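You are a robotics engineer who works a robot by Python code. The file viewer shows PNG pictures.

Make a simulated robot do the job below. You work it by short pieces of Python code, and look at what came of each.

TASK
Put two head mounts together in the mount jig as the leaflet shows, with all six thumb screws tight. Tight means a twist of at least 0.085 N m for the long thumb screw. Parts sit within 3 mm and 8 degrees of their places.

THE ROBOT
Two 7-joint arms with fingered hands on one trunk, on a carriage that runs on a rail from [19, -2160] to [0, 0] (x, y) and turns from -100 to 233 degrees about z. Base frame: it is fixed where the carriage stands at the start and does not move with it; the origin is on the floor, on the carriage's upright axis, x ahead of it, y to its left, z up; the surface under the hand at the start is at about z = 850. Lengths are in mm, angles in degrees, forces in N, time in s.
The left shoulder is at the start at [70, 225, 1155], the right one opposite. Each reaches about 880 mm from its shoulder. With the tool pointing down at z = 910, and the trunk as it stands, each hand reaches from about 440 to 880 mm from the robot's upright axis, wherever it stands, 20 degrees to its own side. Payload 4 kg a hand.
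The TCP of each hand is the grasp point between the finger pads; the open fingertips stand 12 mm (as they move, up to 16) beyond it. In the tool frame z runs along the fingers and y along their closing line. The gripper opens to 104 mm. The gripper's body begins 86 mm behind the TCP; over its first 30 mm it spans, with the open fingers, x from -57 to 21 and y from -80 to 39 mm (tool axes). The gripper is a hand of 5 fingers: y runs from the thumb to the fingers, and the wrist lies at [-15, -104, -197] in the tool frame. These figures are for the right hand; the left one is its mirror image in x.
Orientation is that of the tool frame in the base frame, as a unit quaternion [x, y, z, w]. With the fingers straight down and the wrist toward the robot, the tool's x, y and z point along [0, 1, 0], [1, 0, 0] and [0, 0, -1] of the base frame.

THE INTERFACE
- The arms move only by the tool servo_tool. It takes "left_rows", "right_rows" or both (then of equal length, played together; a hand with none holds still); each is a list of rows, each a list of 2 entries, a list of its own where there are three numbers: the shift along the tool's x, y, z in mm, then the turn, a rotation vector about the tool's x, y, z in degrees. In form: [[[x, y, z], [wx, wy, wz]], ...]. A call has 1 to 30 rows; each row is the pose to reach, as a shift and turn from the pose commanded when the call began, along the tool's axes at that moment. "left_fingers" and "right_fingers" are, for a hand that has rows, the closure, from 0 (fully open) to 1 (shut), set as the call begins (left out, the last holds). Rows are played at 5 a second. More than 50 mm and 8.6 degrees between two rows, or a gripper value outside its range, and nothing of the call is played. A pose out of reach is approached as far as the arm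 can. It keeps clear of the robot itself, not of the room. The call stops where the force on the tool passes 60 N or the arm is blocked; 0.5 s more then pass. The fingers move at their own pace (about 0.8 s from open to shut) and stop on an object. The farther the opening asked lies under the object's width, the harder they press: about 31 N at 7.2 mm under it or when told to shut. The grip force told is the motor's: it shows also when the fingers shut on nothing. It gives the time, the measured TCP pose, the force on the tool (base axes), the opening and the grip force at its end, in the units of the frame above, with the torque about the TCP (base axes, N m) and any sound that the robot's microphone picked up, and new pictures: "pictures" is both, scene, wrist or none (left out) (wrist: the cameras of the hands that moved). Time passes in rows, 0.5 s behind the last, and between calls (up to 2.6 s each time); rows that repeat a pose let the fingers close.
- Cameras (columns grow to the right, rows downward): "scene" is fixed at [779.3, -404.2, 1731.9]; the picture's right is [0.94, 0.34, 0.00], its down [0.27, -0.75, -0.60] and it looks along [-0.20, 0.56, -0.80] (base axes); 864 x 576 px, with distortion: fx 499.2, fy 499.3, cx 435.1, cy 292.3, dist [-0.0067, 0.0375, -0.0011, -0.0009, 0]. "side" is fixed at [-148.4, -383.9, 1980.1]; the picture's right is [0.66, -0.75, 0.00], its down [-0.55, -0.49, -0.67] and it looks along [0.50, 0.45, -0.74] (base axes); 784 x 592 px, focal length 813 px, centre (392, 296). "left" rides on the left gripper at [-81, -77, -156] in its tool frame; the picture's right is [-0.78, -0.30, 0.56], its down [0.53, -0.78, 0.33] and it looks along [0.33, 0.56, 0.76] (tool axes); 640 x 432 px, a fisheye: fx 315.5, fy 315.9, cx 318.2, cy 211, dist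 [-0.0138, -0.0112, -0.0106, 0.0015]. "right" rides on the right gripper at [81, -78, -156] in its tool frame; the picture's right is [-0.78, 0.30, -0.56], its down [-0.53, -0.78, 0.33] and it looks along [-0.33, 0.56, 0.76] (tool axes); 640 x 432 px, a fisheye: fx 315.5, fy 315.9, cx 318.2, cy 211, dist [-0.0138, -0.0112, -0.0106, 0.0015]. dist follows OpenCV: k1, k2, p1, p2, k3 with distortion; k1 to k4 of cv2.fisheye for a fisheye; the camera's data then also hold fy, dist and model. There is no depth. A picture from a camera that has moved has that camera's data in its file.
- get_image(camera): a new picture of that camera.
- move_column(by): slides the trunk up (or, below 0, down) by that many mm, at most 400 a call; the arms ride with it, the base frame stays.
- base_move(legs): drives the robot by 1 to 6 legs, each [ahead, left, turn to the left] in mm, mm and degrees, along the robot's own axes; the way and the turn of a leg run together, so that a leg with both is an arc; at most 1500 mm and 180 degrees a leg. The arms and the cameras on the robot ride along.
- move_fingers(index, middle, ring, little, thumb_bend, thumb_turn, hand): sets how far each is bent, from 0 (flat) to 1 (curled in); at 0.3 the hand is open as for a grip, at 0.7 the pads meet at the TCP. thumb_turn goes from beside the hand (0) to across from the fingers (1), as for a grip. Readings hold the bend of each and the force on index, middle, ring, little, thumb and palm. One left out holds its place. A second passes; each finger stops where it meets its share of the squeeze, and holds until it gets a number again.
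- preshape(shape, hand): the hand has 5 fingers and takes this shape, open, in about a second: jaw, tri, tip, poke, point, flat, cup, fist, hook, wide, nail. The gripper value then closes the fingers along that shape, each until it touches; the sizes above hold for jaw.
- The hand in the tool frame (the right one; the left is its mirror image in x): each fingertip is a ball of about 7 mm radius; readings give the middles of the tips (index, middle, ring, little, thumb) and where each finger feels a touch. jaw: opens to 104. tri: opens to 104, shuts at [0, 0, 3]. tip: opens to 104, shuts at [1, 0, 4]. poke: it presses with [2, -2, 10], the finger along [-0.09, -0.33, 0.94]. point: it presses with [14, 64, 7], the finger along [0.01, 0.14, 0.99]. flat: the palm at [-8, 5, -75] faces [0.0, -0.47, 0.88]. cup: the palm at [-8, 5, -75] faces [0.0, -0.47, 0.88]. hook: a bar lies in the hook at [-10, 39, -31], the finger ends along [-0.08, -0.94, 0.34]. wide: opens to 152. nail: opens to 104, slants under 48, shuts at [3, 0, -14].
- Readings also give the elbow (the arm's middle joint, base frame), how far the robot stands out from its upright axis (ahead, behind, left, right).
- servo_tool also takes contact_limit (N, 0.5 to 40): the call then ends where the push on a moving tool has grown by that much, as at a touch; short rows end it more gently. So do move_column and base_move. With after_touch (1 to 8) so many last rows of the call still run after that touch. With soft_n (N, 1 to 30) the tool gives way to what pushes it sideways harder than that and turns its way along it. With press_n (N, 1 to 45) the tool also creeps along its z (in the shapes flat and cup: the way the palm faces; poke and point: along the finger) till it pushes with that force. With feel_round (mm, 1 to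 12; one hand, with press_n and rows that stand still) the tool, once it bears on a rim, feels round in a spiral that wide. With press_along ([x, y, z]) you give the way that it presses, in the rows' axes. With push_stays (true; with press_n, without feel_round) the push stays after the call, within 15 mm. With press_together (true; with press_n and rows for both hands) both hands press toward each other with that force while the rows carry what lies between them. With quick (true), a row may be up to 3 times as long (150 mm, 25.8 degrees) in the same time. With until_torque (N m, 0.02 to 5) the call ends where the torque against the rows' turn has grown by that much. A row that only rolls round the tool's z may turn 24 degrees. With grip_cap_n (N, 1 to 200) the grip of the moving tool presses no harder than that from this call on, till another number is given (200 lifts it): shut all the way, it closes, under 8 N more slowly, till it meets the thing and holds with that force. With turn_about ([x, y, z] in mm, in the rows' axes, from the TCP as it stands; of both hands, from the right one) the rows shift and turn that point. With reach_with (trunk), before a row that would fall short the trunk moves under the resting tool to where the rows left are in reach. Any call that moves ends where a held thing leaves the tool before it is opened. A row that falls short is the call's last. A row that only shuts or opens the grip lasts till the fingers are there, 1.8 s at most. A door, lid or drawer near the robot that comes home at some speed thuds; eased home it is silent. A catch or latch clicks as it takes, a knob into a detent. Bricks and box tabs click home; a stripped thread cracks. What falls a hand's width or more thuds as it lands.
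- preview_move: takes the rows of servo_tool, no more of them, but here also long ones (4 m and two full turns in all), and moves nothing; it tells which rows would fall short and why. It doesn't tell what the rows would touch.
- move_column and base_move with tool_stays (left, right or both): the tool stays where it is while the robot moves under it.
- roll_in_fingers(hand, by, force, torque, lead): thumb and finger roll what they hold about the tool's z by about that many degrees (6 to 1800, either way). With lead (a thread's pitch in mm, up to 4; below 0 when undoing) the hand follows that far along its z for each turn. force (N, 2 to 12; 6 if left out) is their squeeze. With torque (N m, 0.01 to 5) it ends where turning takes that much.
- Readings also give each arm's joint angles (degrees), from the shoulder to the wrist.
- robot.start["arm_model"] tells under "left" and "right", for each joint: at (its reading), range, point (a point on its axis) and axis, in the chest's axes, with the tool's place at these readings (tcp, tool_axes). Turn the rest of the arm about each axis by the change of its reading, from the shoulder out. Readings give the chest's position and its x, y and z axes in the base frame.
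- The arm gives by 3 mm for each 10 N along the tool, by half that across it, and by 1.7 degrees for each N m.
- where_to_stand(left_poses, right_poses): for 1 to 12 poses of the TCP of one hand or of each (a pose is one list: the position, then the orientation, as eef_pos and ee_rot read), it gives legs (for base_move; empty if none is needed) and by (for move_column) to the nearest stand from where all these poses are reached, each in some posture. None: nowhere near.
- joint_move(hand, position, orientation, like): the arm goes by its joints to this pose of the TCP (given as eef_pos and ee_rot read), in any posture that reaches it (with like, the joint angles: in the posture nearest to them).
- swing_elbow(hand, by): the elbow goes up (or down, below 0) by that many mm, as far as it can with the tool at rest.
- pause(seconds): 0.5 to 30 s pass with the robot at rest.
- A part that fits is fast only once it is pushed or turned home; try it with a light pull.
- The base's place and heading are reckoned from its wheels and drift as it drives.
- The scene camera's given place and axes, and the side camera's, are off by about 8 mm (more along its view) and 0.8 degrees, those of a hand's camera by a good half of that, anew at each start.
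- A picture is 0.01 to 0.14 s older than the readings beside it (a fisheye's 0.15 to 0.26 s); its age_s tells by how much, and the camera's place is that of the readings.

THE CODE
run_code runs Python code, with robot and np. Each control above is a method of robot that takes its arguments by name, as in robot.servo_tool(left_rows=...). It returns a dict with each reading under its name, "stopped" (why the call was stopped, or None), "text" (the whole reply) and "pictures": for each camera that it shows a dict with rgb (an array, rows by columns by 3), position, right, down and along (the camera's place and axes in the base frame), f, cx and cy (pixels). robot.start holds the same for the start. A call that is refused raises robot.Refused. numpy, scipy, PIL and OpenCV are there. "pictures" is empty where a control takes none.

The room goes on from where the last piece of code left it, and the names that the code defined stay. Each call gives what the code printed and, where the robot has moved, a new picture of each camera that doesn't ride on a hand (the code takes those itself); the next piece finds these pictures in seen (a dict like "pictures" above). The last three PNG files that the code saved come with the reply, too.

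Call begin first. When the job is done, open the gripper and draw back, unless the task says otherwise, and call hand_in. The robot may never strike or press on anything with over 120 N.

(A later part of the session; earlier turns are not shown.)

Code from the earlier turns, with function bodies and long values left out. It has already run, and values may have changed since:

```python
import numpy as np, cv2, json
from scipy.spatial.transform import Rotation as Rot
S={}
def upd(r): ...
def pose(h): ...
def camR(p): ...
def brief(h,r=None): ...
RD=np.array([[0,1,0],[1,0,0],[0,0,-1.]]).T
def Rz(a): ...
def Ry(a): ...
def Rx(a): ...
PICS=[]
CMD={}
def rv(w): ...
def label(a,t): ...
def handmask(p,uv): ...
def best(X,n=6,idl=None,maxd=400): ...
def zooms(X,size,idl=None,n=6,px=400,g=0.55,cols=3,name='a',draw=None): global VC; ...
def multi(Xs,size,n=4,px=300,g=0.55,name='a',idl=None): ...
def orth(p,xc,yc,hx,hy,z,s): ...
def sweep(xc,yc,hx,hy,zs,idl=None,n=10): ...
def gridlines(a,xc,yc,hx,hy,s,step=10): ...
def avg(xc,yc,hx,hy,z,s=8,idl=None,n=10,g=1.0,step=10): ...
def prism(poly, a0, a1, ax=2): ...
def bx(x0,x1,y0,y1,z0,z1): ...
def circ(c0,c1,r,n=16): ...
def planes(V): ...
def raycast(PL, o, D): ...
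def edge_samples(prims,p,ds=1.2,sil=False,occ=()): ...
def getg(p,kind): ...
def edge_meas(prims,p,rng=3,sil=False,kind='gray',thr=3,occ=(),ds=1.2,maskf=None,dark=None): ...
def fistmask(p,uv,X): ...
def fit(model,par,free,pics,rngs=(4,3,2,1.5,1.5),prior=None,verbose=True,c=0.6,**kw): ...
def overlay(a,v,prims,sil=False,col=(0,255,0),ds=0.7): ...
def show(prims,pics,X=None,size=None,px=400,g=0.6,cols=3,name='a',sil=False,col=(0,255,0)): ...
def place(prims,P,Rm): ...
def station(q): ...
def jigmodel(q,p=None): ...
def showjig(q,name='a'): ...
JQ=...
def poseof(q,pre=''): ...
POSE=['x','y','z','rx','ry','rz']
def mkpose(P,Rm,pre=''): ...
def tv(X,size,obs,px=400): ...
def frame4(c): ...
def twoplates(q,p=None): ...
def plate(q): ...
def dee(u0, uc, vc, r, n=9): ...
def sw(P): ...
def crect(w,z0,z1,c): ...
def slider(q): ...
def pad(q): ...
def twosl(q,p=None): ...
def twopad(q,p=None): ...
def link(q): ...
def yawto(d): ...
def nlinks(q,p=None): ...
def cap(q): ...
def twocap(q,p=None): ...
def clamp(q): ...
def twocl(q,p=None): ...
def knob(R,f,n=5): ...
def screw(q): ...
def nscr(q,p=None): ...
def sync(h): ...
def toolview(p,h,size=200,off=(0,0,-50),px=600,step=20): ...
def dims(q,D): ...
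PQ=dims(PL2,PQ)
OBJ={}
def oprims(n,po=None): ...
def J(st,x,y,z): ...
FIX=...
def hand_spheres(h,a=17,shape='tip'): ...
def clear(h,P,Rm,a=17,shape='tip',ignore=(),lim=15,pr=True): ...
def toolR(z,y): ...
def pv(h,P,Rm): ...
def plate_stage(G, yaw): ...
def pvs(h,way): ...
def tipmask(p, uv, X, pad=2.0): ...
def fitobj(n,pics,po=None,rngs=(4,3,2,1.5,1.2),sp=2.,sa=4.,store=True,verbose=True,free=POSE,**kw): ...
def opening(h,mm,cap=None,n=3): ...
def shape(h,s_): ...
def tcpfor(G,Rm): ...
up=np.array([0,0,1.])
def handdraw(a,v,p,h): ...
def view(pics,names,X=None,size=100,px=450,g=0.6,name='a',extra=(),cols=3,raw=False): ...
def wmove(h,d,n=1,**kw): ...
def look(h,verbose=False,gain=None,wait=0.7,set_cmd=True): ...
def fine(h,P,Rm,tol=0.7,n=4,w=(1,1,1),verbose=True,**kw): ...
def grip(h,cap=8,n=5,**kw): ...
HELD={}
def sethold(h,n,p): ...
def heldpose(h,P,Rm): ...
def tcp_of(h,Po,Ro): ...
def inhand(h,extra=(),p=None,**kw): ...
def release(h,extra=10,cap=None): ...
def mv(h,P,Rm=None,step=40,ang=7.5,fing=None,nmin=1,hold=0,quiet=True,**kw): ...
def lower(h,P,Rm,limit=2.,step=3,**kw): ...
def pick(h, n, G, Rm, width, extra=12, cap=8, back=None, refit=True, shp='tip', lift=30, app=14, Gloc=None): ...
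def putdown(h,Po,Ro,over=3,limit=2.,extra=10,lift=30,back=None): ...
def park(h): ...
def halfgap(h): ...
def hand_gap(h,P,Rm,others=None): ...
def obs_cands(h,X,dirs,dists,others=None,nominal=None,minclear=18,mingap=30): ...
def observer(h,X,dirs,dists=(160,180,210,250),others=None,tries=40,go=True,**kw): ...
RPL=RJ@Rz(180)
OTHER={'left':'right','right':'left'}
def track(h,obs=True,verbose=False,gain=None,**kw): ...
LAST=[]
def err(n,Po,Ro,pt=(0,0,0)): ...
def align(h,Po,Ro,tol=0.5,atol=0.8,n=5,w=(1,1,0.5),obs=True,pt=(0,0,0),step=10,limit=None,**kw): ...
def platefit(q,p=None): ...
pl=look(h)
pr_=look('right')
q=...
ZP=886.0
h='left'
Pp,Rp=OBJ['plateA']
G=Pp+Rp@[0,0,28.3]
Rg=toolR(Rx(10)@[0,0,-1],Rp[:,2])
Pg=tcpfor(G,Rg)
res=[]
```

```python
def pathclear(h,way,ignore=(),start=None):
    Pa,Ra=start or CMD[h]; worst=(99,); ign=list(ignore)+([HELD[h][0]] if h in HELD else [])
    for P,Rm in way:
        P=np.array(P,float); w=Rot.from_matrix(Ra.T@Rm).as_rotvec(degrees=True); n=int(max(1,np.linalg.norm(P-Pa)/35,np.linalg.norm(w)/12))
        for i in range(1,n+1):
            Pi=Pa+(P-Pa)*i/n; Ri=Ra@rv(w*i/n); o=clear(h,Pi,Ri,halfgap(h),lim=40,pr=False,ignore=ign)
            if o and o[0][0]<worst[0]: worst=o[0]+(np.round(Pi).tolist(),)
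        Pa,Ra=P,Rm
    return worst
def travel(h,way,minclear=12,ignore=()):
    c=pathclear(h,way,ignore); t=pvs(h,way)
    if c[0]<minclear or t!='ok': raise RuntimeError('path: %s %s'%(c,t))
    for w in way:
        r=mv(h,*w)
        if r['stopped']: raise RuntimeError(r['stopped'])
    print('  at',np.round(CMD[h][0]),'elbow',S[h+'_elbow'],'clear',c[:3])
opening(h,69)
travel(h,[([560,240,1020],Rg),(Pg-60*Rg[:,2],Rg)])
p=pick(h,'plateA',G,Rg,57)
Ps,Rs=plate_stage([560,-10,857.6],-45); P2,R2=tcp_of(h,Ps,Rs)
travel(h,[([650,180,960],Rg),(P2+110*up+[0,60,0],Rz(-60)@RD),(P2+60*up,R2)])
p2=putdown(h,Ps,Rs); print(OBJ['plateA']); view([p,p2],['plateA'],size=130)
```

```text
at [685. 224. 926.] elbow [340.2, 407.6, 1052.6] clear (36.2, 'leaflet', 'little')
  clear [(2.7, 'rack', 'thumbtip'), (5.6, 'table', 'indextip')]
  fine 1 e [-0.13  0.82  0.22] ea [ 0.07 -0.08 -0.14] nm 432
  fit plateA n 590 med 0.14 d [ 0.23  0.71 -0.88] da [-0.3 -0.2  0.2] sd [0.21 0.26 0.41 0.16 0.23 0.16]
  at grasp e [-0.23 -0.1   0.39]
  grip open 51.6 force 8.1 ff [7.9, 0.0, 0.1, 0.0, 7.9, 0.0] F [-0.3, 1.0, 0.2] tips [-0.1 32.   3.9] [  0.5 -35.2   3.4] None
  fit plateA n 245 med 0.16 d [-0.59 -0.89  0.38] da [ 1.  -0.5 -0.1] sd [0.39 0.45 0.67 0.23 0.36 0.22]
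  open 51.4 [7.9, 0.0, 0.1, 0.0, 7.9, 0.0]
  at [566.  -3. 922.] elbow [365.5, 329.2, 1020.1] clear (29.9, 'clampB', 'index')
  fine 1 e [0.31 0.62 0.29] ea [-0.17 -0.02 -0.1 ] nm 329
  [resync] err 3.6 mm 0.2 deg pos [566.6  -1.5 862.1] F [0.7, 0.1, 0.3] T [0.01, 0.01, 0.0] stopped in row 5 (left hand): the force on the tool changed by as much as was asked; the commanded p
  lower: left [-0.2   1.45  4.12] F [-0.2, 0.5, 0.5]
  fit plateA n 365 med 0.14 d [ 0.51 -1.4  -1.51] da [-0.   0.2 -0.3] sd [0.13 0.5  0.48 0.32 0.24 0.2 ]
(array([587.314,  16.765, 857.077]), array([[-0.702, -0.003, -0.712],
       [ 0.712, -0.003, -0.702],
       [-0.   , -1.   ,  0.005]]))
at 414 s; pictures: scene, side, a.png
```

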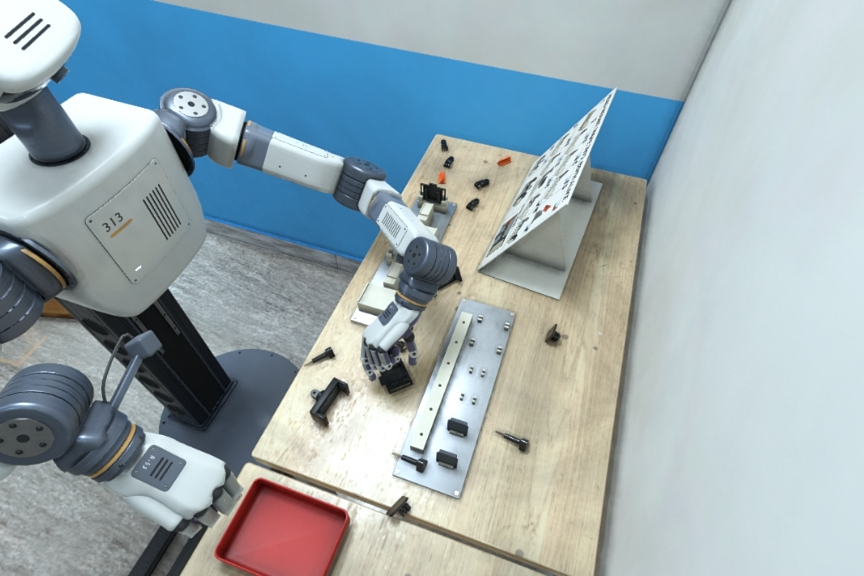

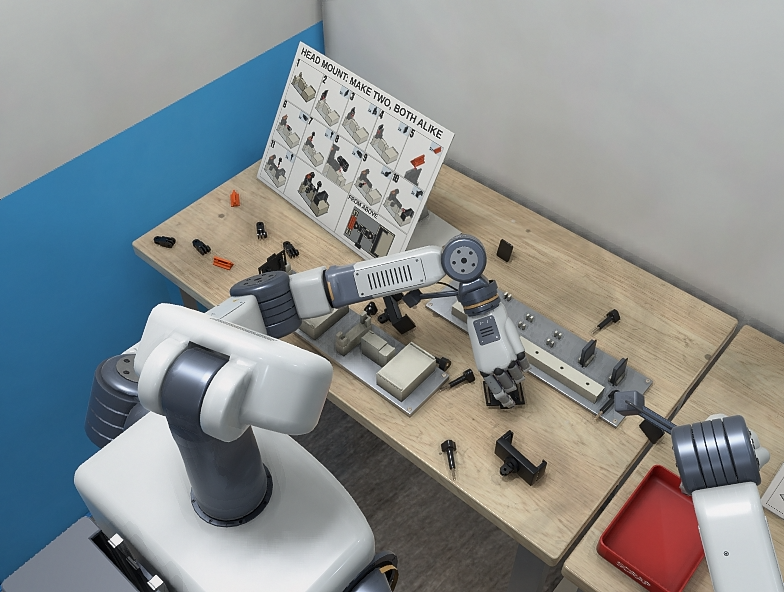

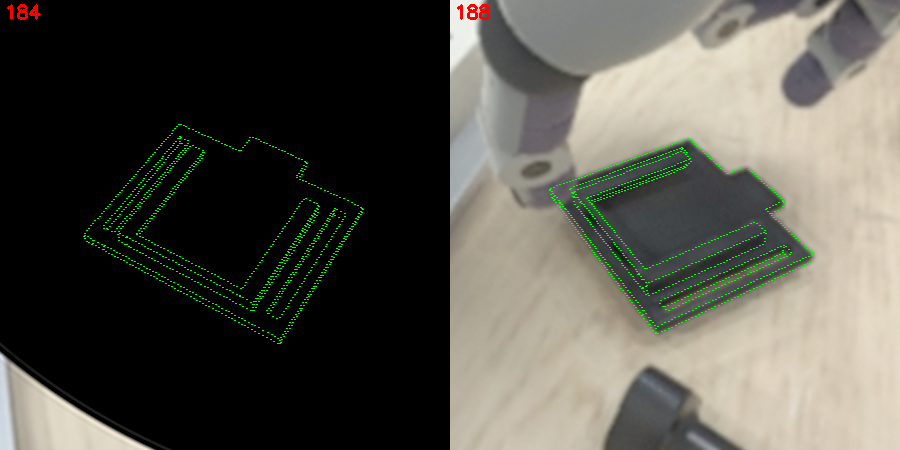

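```python
def armgap(h):
    P,Rm=pose(h); Wp=P+Rm@np.array([-15*(1 if h=='right' else -1),-104,-197]); E=np.array(S[h+'_elbow']); X=np.array([E*(1-t)+Wp*t for t in np.linspace(0,1,8)]); r=np.r_[68,55,50,48,48,48,50,55]; o=[]
    for n in list(FIX)+list(OBJ):
        o.append((round(float(np.min([(X@N.T-dd).max(1)-r for N,dd in map(planes,FIX[n] if n in FIX else oprims(n))]))),n))
    return min(o)
def elbow_up(h,zmin=1110):
    if S[h+'_elbow'][2]<zmin: upd(robot.swing_elbow(hand=h,by=float(min(150,zmin+20-S[h+'_elbow'][2]))))
def travel(h,way,minclear=12,ignore=(),zmin=1090):
    c=pathclear(h,way,ignore); t=pvs(h,way)
    if c[0]<minclear or t!='ok': raise RuntimeError('path: %s %s'%(c,t))
    for w in way:
        r=mv(h,*w)
        if r['stopped']: raise RuntimeError(r['stopped'])
        elbow_up(h,zmin)
    print('  at',np.round(CMD[h][0]),'elbow',S[h+'_elbow'],'clear',c[:3],'arm',armgap(h))
wmove(h,[0,0,70]); elbow_up(h); print(S['left_elbow']); opening(h,76)
Pp,Rp=OBJ['plateA']; G=Pp+Rp@[0,0,38]; G[2]=858.0; Rm=Rz(-45)@Rx(45)@RD; Pg=tcpfor(G,Rm)
travel(h,[(Pg+120*up,Rz(-60)@RD),(Pg+80*up,Rm)])
p=pick(h,'plateA',G,Rm,63.5,back=up,cap=10,refit=False,lift=40)
P2,R2=tcp_of(h,J(2,0,0,ZP),RPL)
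travel(h,[(CMD[h][0]+[0,20,110],CMD[h][1]),([500,200,1030],Rz(-20)@RD),(P2+90*up,R2),(P2+45*up,R2)])
pl=inhand(h)
way=observer('right',J(2,0,0,930),[[-0.25,-1,0.35],[-0.25,-1,0.55]],others=[CMD['left'],(P2,R2)])
track(h,verbose=True,rngs=(4,3,2,1.5,1.2),sp=2.); print(err('plateA',J(2,0,0,ZP),RPL))
view(LAST,['plateA'],size=90,px=450,cols=2,g=0.5,extra=jigmodel(JQ)[15:22],X=OBJ['plateA'][0]+[0,0,12])
```

```text
[382.5, 361.0, 1128.8]
  at [559. -12. 940.] elbow [399.7, 250.2, 1242.7] clear (99,) arm (139, 'jig')
  clear [(0.3, 'table', 'indextip')]
  fine 2 e [-0.12  0.49 -0.04] ea [-0.23 -0.04  0.12] nm 233
  at grasp e [-0.45 -0.03 -0.16]
  grip open 59.8 force 9.9 ff [9.4, 0.1, 0.1, 0.0, 10.0, 0.0] F [0.2, -0.4, 1.8] tips [-0.1 36.7  3.6] [  0.7 -36.    3.2] None
  fit plateA n 193 med 0.30 d [ 1.35 -0.43  0.85] da [-2.   1.8 -0.9] sd [1.11 0.44 0.35 0.27 0.26 0.61]
  open 58.5 [9.4, 0.1, 0.0, 0.0, 9.4, 0.0]
  at [481. 261. 973.] elbow [104.2, 564.3, 1150.7] clear (99,) arm (114, 'plateB')
  fit plateA n 171 med 0.16 d [-1.07  0.25 -1.03] da [ 2.   3.7 -0.9] sd [0.57 0.31 1.19 0.24 0.57 0.28]
  observer right try 0 dist 160 P [596. 206. 924.] z [ 0.27  0.63 -0.73] y [0.62 0.47 0.63] gap 76
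  elbow [351.1, -261.0, 969.9]
  fit plateA n 548 med 0.26 d [0.36 0.39 1.57] da [-0.1 -1.8  0.7] sd [0.05 0.06 0.06 0.16 0.12 0.2 ]
(array([-0.627,  3.332, 44.459]), array([ 2.16 ,  1.71 , -0.178]))
at 448 s; pictures: scene, side, a.png
```

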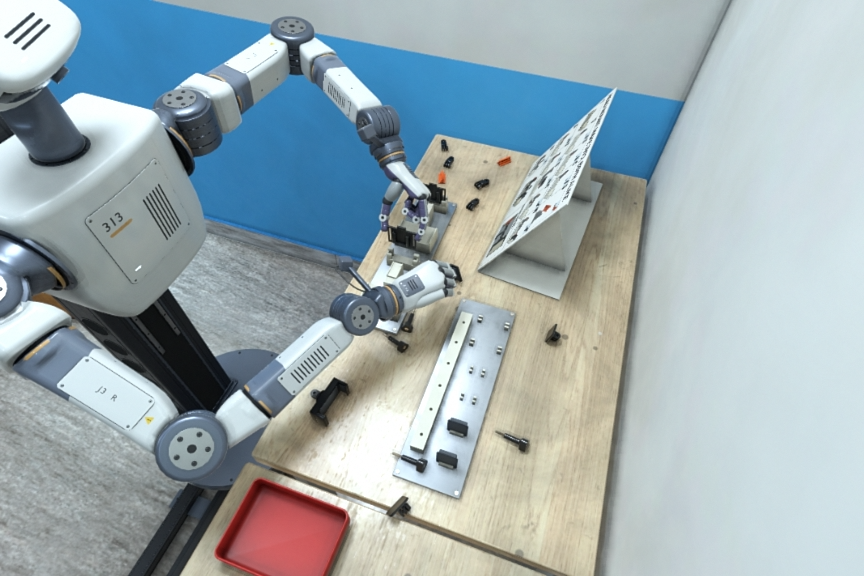

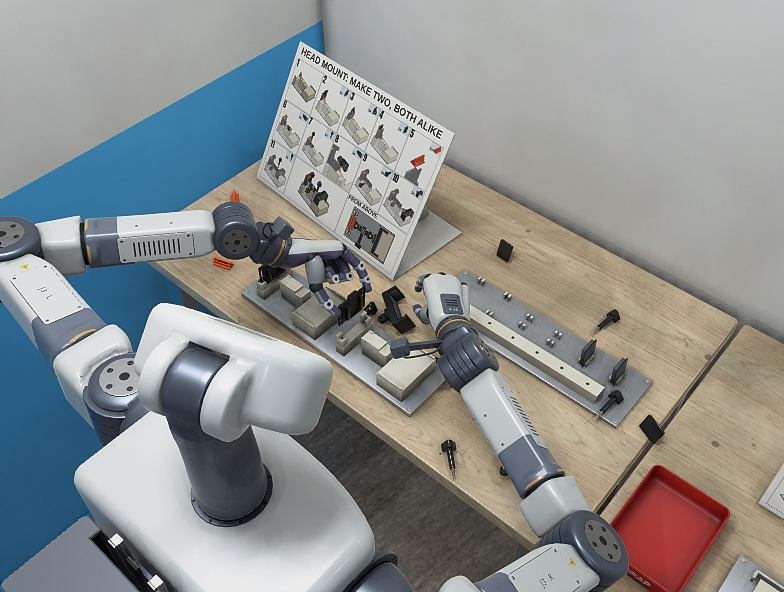

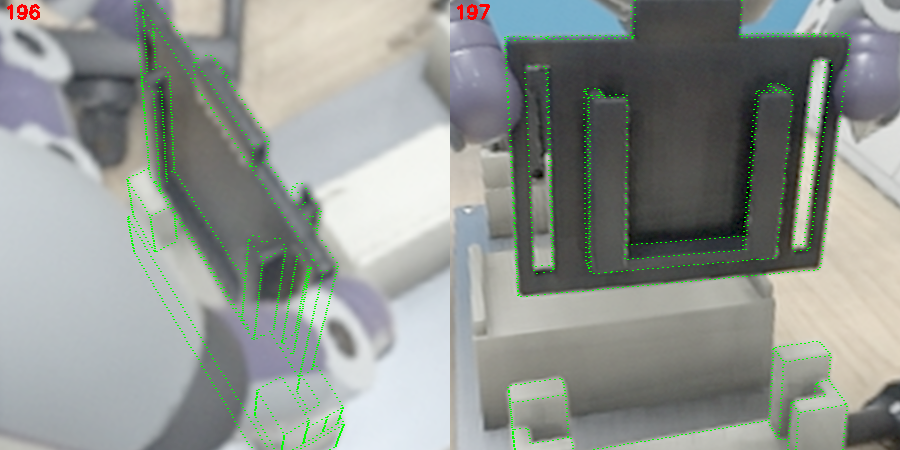

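```python
elbow_up('right',1090); print(S['right_elbow'],armgap('right'))
def observer(h,X,dirs,dists=(160,180,210,250),others=None,tries=60,go=True,**kw):
    for i,(cost,P,Rm,dist) in enumerate(obs_cands(h,X,dirs,dists,others,**kw)):
        if i>=tries: break
        P0,R0_=CMD[h]; hi=max(P[2]+60,1020)
        way=[(np.array([P0[0],P0[1],max(P0[2],hi-20)]),R0_),(np.array([P[0],P[1],hi]),Rm),(P,Rm)]
        if pvs(h,way)=='ok' and pathclear(h,way[1:],start=way[0])[0]>14:
            print('  observer',h,'try',i,'dist',dist,'P',np.round(P),'z',np.round(Rm[:,2],2),'y',np.round(Rm[:,1],2),'gap %.0f'%hand_gap(h,P,Rm,others))
            if go:
                for w in way: mv(h,*w); elbow_up(h,1110 if w is way[1] else 1070)
                print('  elbow',S[h+'_elbow'],armgap(h)); look(h,gain=1)
            return way
    print('  no observer pose')
h='left'
align(h,J(2,0,0,ZP+23),RPL,tol=0.5)
ok=align(h,J(2,0,0,ZP+15.5),RPL,tol=0.55,limit=2,step=2)
if ok: ok=align(h,J(2,0,0,ZP+8),RPL,n=1,limit=2.5,step=1.5)
if ok: align(h,J(2,0,0,ZP-2),RPL,n=1,limit=3,step=1.5)
e,ea=err('plateA',J(2,0,0,ZP),RPL); print(e,ea)
if abs(e[2])<1:
    release(h,12); wmove(h,[0,12,45],4); pl=look(h); pr_=look('right'); fitobj('plateA',[pl,pr_]); print(err('plateA',J(2,0,0,ZP),RPL)); LAST[:]=[pl,pr_]
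view(LAST,['plateA'],size=80,px=500,cols=2,g=0.5,raw=True,extra=jigmodel(JQ)[15:22])
```

```text
[352.6, -265.0, 973.8] (21, 'tray')
  align 0 e [ 0.4  -0.85  0.43] ea [ 0.2  0.1 -0.1] F [0.0, -0.6, -0.6]
  align 1 e [0.02 0.13 0.42] ea [ 0.1  0.2 -0.1] F [-0.1, 0.1, 0.7]
  align 0 e [ 0.72 -1.64  0.24] ea [-0.5 -0.2  0.3] F [0.3, 0.0, -0.5]
  align 1 e [ 0.29 -0.1   0.15] ea [ 0.3 -0.4  0.5] F [-1.1, -0.9, 0.5]
  align 0 e [-0.05 -0.27 -0.22] ea [-1.5  0.   0.1] F [-0.7, 0.4, 0.0]
  align 0 e [0.09 0.01 1.79] ea [ 0.4 -0.  -0.1] F [0.3, 0.0, 2.6]
[ 0.087  0.011 -0.206] [ 0.362 -0.038 -0.061]
  fit plateA n 630 med 0.25 d [-0.15 -0.05  0.14] da [-0.3 -0.1 -0.4] sd [0.04 0.06 0.06 0.14 0.14 0.18]
(array([-0.015, -0.162, -0.071]), array([ 0.109, -0.131, -0.438]))
at 468 s; pictures: scene, side, a.png
```

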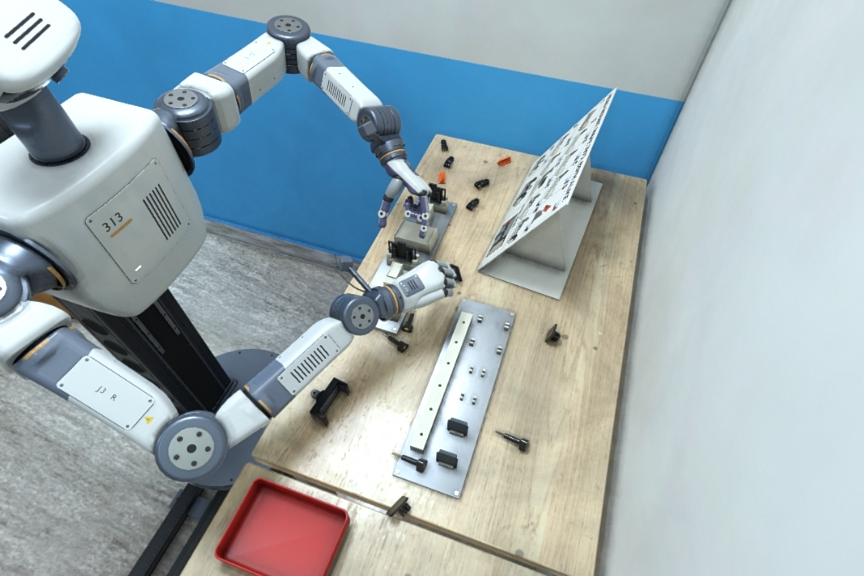

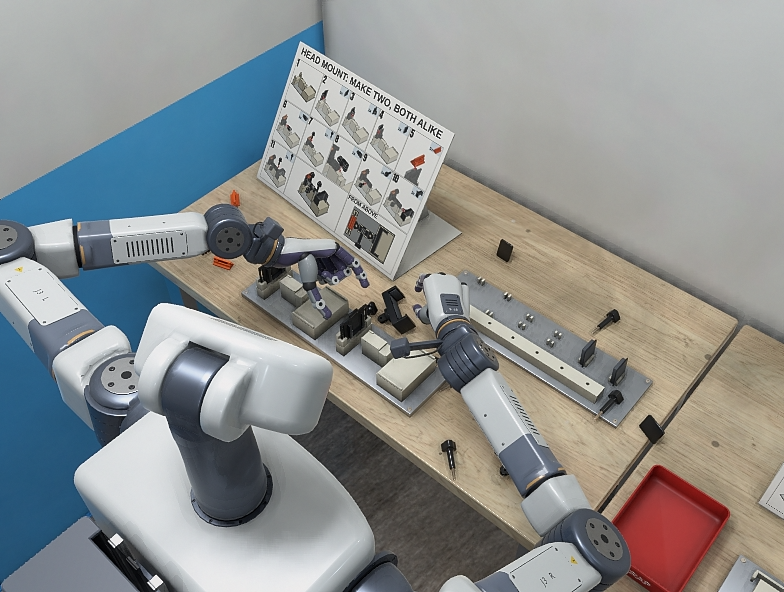

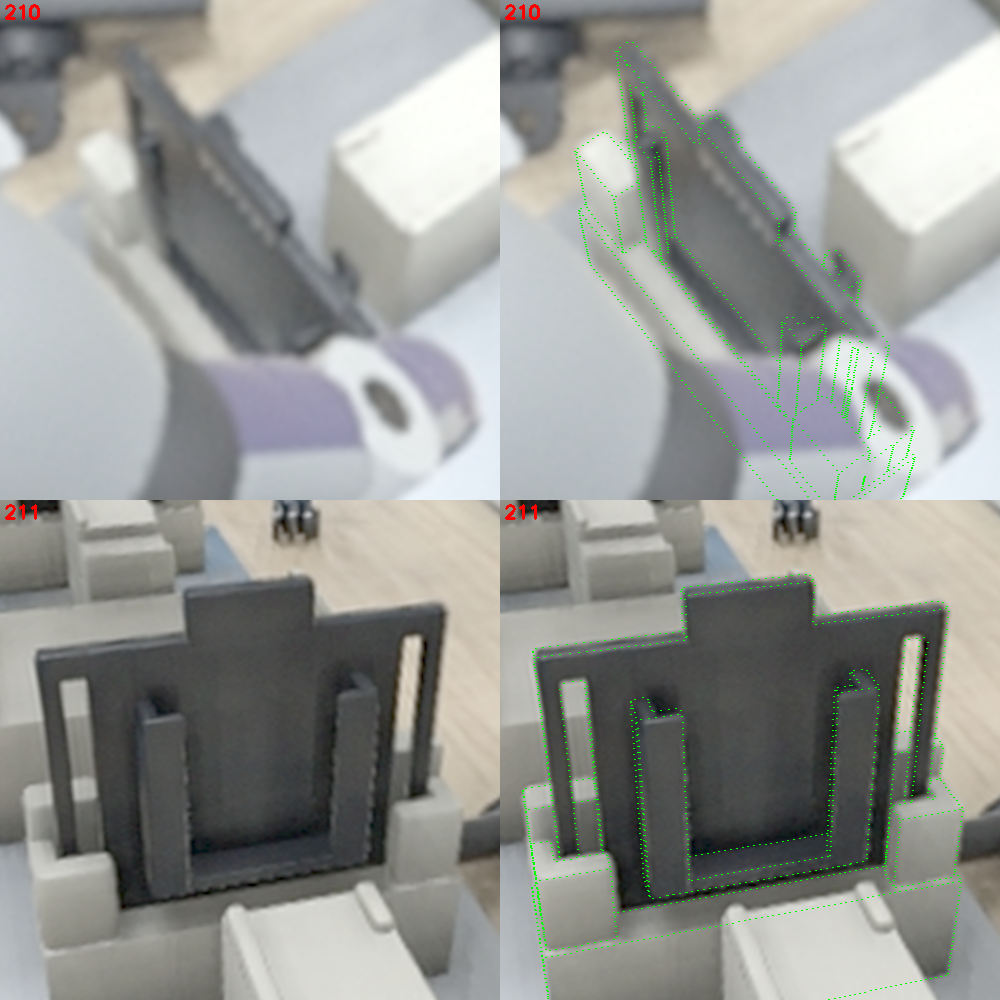

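```python
mv('right',CMD['right'][0]+[0,-10,90]); mv('right',[540,50,1060],RD); elbow_up('right'); park('right'); print(S['right_elbow'])
h='left'; mv(h,[500,240,1030],RD); opening(h,18)
Ps,Rs=OBJ['sliderB']; G=Ps+Rs@[0,-1.4,32.5]; print(G,Rs)
for pitch in(15,8,0,-8):
    Rm=Rz(np.degrees(np.arctan2(-Rs[1,1],-Rs[0,1])))@Ry(pitch)@RD; Pg=tcpfor(G,Rm); print(pitch,pvs(h,[([700,170,960],Rm),(Pg+40*up,Rm),(Pg,Rm)])[:300]); clear(h,Pg,Rm,16,lim=40)
    print(robot.where_to_stand(left_poses=[list(Pg)+list(Rot.from_matrix(Rm).as_quat())])['text'][:200])
```

```text
[160.9, -552.6, 1161.9]
[836.621 193.026 882.038] [[ 0.067 -0.965  0.253]
 [ 0.998  0.066 -0.014]
 [-0.003  0.253  0.967]]
15 (3 rows) left hand would fall short: row 2, 3 (row 2: the arm is stretched; short by 61.0 mm and 0.0 degrees; no clear posture reaches the last pose from here; with reach_with the robot looks for a place from which the rows are in reach)
  clear [(1.6, 'sliderB', 'indextip'), (20.1, 'table', 'indextip'), (33.6, 'leaflet', 'wrist')]
legs: [[0.0, 0.0, -60.0]]
by: 0.0
8 (3 rows) left hand would fall short: row 2, 3 (row 2: the arm is stretched; short by 36.0 mm and 0.0 degrees; no clear posture reaches the last pose from here; it does with the tool turned by [-2.0, -30.0, 0.0] degrees about the base axes; with reach_with the robot looks for a place from which the r
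  clear [(3.5, 'sliderB', 'indextip'), (22.0, 'table', 'indextip'), (34.0, 'leaflet', 'wrist')]
legs: [[0.0, 0.0, -60.0]]
by: 0.0
0 (3 rows) left hand would fall short: row 2, 3 (row 2: the arm is stretched; short by 6.0 mm and 0.0 degrees; no clear posture reaches the last pose from here; it does with the tool turned by [-2.0, -30.0, 0.0] degrees about the base axes; with reach_with the robot looks for a place from which the ro
  clear [(5.8, 'sliderB', 'indextip'), (24.2, 'table', 'indextip'), (34.4, 'leaflet', 'wrist')]
legs: [[0.0, 0.0, -60.0]]
by: 0.0
-8 ok
  clear [(6.3, 'sliderB', 'indextip'), (22.7, 'table', 'thumbtip'), (34.9, 'leaflet', 'wrist'), (36.7, 'rack', 'thumb')]
legs: [[0.0, 0.0, -30.0]]
by: -100.0
at 477 s; pictures: scene, side
```

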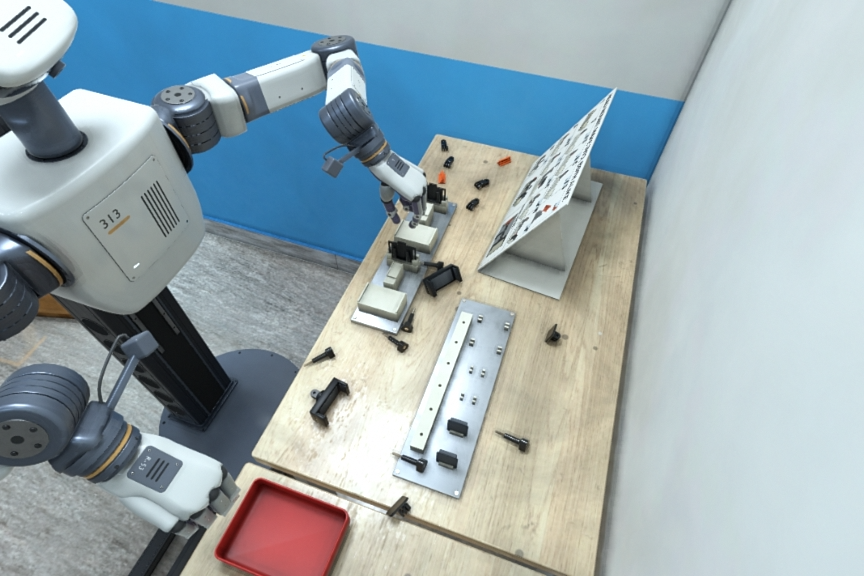

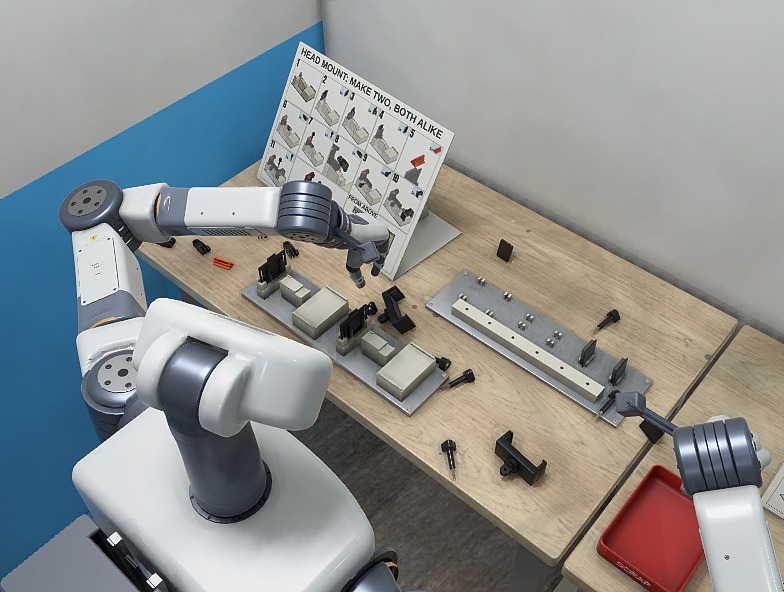

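```python
Rm=Rz(-3.5)@Ry(-7)@RD; G=Ps+[1.5,-0.1,31.5]; Pg=tcpfor(G,Rm); opening(h,32)
travel(h,[([690,170,980],Rm),(Pg+45*up+[-10,0,0],Rm)],zmin=1000)
p1=look(h,True,gain=1); p2=fine(h,Pg+18*up,Rm); fitobj('sliderB',[p1,p2,PICS[54],PICS[53],PICS[52]],maskf=lambda p,uv,X:tipmask(p,uv,X)); clear(h,Pg,Rm,23.5)
view([p1,p2],['sliderB'],size=90)
```

```text
at [818. 193. 931.] elbow [394.1, 321.9, 1117.5] clear (33.7, 'sliderB', 'indextip') arm (34, 'leaflet')
loc n 1137 med 0.56 dx [ 0.85  0.13 -0.78  0.05  0.05 -0.01] sd [0.02 0.04 0.05 0.01 0.01 0.01]
  fine 4 e [-0.79 -0.62 -0.65] ea [-0.16  0.09  0.16] nm 1052
  fit sliderB n 795 med 0.14 d [-0.01 -0.02  0.19] da [-0.3  0.  -0.3] sd [0.16 0.11 0.21 0.27 0.24 0.32]
  clear [(5.5, 'sliderB', 'indextip')]
at 492 s; pictures: scene, side, a.png
```

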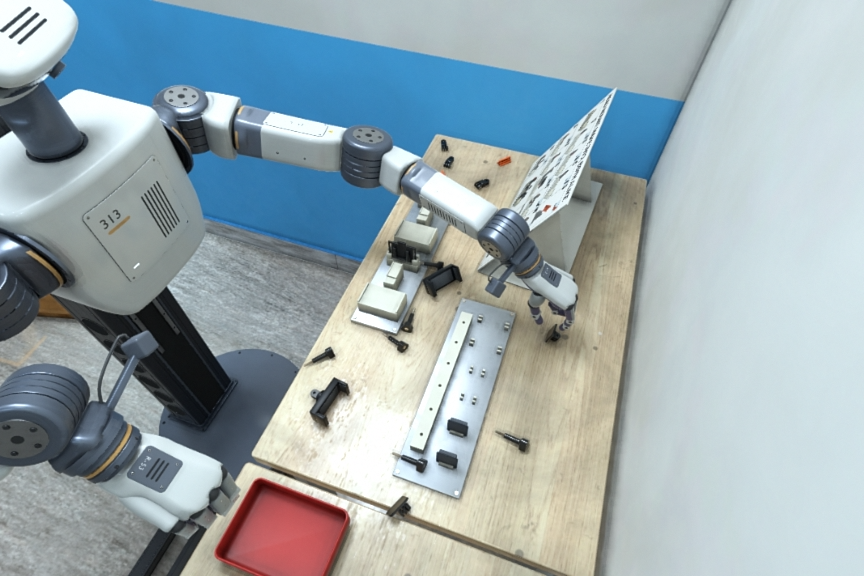

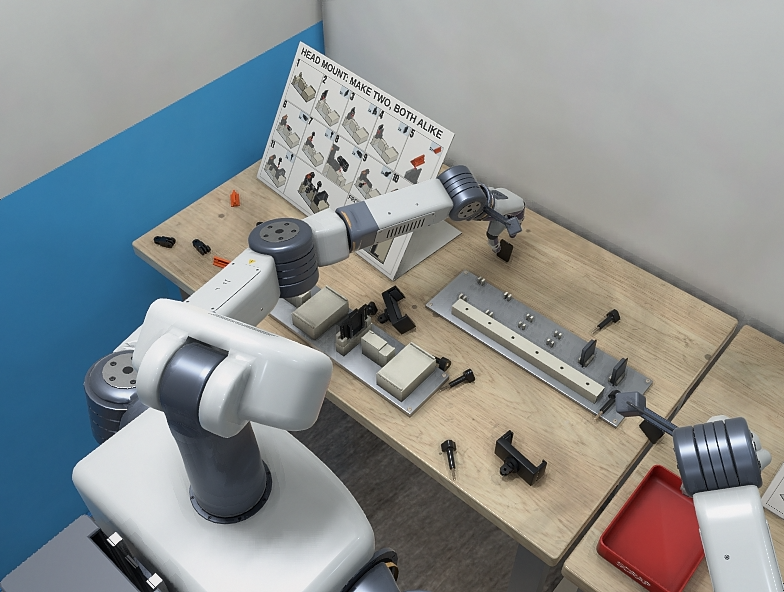

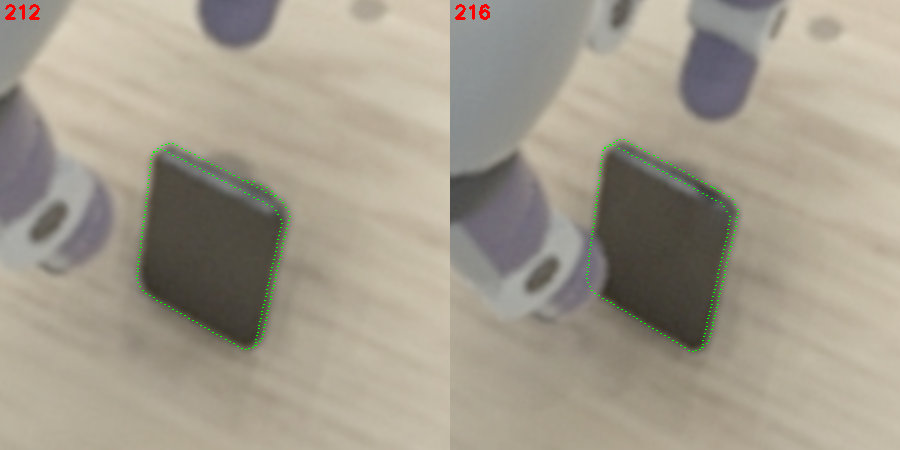

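```python
Pg=Pg+[0,0,1.0]
p=fine(h,Pg,Rm,n=2,step=4,contact_limit=3)
opening(h,22,cap=7); opening(h,14); opening(h,8); grip(h,7)
p=look(h); R1=np.stack([-p['Rt'][:,0],-p['Rt'][:,1],-p['Rt'][:,2]],1); R1=toolR(-p['Rt'][:,2],-p['Rt'][:,1]); OBJ['sliderB']=(p['Pt']+p['Rt']@[0,-1.5,3.5]-32.5*R1[:,2],R1)
sethold(h,'sliderB',p); wmove(h,[0,0,8],2); wmove(h,[-20,0,30]); p=inhand(h,sp=3,sa=8,rngs=(5,4,3,2,1.5)); print(HELD[h]); brief(h)
view([p],['sliderB'],size=90,raw=True)
```

```text
fine 2 e [-0.23  0.41  0.5 ] ea [0.32 0.26 0.15] nm 1008
  grip open 3.9 force 6.9 ff [5.3, 0.1, 0.1, 0.1, 5.1, 0.0] F [-0.1, -0.7, 0.0] tips [-0.7  7.   2.7] [-0.2 -8.8  1.9] None
  fit sliderB n 90 med 0.09 d [-1.34 -1.14 -1.14] da [-0.1  4.4 -2.9] sd [1.32 0.72 2.03 1.23 1.07 0.59]
('sliderB', array([-0.904, -4.352, 36.089]), array([[ 0.999,  0.049,  0.011],
       [ 0.048, -0.996,  0.077],
       [ 0.015, -0.077, -0.997]]))
left pos [806.9 192.7 924.2] F [0.7, 0.2, -0.1] T [0.0, 0.03, 0.02] open 3.8 grip 7.2 ff [5.1, 0.0, 0.0, 0.0, 4.9, 0.0] stop None
at 503 s; pictures: scene, side, a.png
```

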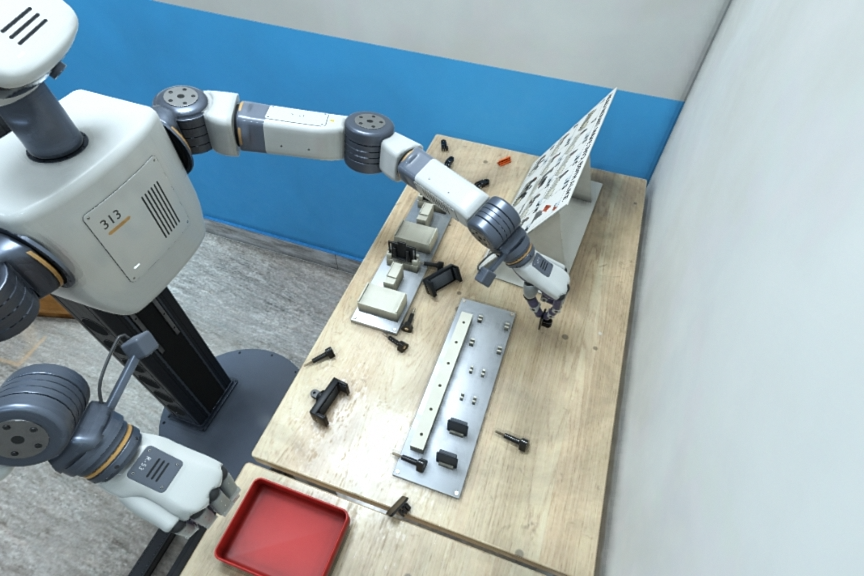

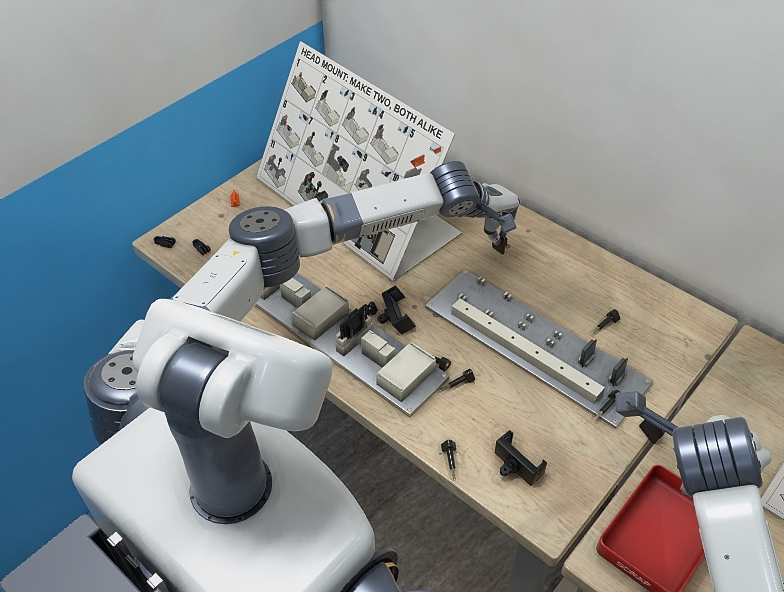

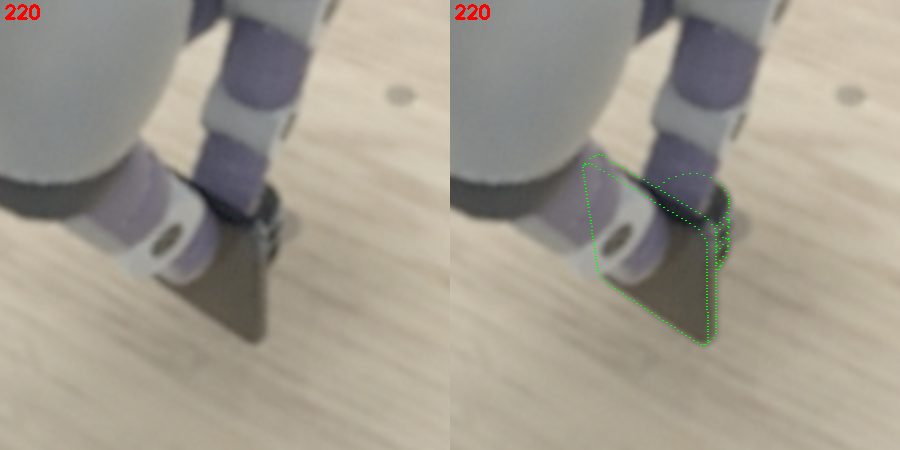

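```python
def plateframe(st):
    P,Rm=OBJ['plateB' if st==1 else 'plateA']; return P,Rm@Rz(180)
def onplate(st,x,y,z): P,Rm=plateframe(st); return P+Rm@np.array([x,y,z],float),Rm
Po,Ro=onplate(1,0,-2.2,65); P2,R2=tcp_of(h,Po,Ro)
travel(h,[([640,190,1000],CMD[h][1]),([520,300,1040],Rz(-50)@RD),(P2+35*up,R2),(P2,R2)])
look(h,gain=1)
way=observer('right',J(1,0,-5,935),[[-0.35,-1,0.45],[-0.5,-1,0.55],[-0.25,-1,0.6]],others=[CMD['left'],(P2-35*up,R2)],dists=(180,210,250))
track(h,verbose=True,rngs=(4,3,2,1.5,1.2),sp=2.,sa=5); print(err('sliderB',Po,Ro))
view(LAST,['sliderB','plateB'],size=90,px=500,cols=2,g=0.5,raw=True,X=OBJ['sliderB'][0]+[0,0,5])
```

```text
at [482. 455. 987.] elbow [170.2, 547.7, 1142.2] clear (33.6, 'plateB', 'thumbtip') arm (160, 'plateB')
  observer right try 13 dist 210 P [585. 350. 950.] z [ 0.3   0.38 -0.87] y [0.47 0.74 0.48] gap 79
  elbow [381.9, -110.9, 1105.6] (76, 'plateA')
  fit sliderB n 211 med 0.17 d [-0.23  0.4  -0.37] da [-2.4  0.  -0.2] sd [0.11 0.15 0.14 0.62 0.41 0.53]
(array([ 1.442, -0.804, -3.56 ]), array([-2.474,  0.045, -0.273]))
at 519 s; pictures: scene, side, a.png
```

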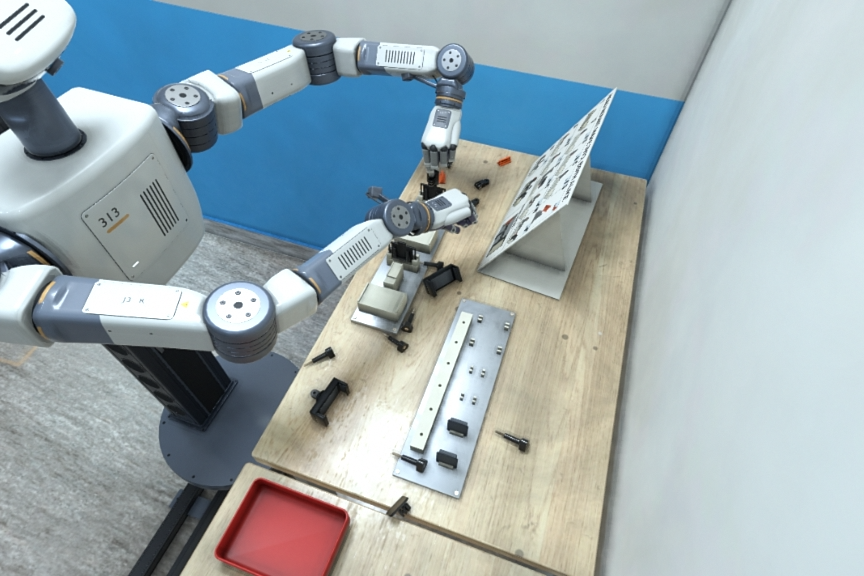

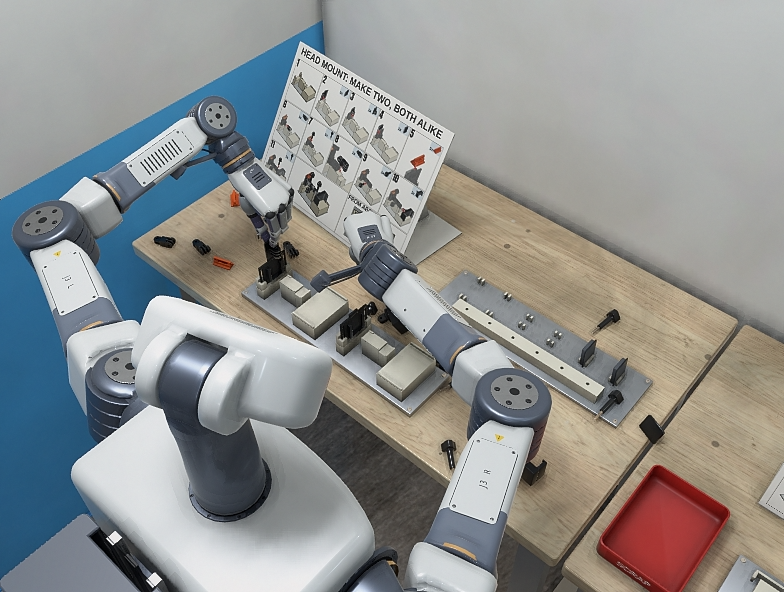

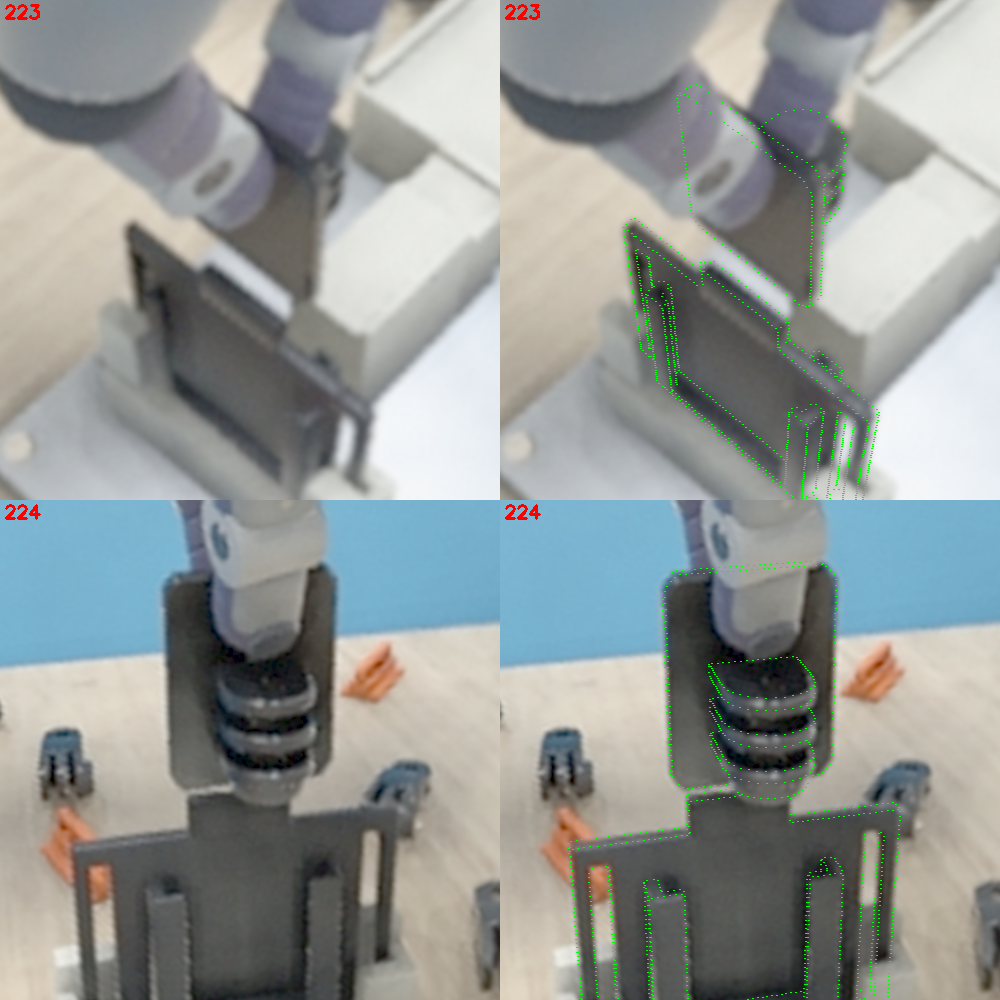

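```python
def refit_static(n,pics,**kw):
    kw.setdefault('occ',FIX['jig']); return fitobj(n,pics,rngs=(2,1.5,1.2),sp=.5,sa=1.,**kw)
def track(h,obs=True,verbose=False,gain=None,refit=True,**kw):
    p=look(h,gain=gain); ex=[look(OTHER[h],wait=0.5)] if obs else []
    for q in ex: q['hands'][h]=p['hands'][h]
    kw.setdefault('rngs',(2.5,1.5,1.2,1.2)); kw.setdefault('sp',1.0); kw.setdefault('sa',2.)
    if refit: inhand(h,ex,p=p,verbose=verbose,**kw)
    else: OBJ[HELD[h][0]]=heldpose(h,p['Pt'],p['Rt'])
    LAST[:]=[p]+ex; return p
align(h,*onplate(1,0,-3.5,62),tol=0.6,n=3)
hold0=HELD[h]; print(HELD[h])
align(h,*onplate(1,0,-3.0,46),tol=0.7,n=2,refit=False,obs=False,limit=2,step=3)
align(h,*onplate(1,0,-1.6,43.5),tol=0.45,n=4,refit=False,limit=2,step=2)
view(LAST,['sliderB','plateB'],size=70,px=500,cols=2,g=0.45,raw=True,X=OBJ['sliderB'][0]+[0,0,8])
```

```text
align 0 e [0.49 0.06 0.35] ea [-0.2 -0.4 -0.3] F [0.1, 0.1, -0.5]
('sliderB', array([-1.008, -3.896, 37.107]), array([[ 0.998,  0.054,  0.011],
       [ 0.053, -0.998,  0.036],
       [ 0.013, -0.035, -0.999]]))
  align 0 e [0.07 1.53 0.19] ea [ 0.2  0.1 -0. ] F [-1.0, 0.3, -0.1]
  align 1 e [-0.2   0.95  0.21] ea [ 0.1  0.1 -0. ] F [0.0, 0.3, 0.2]
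  align 0 e [-0.18 -0.54  0.2 ] ea [ 0.1  0.1 -0. ] F [-0.2, -0.3, -0.4]
  align 1 e [-0.04 -0.93  0.19] ea [-0.3 -0.1 -0. ] F [0.4, -0.9, -0.3]
  align 2 e [ 0.19 -0.31  0.16] ea [ 0.2  0.1 -0. ] F [0.1, 0.6, -0.8]
at 530 s; pictures: scene, side, a.png
```

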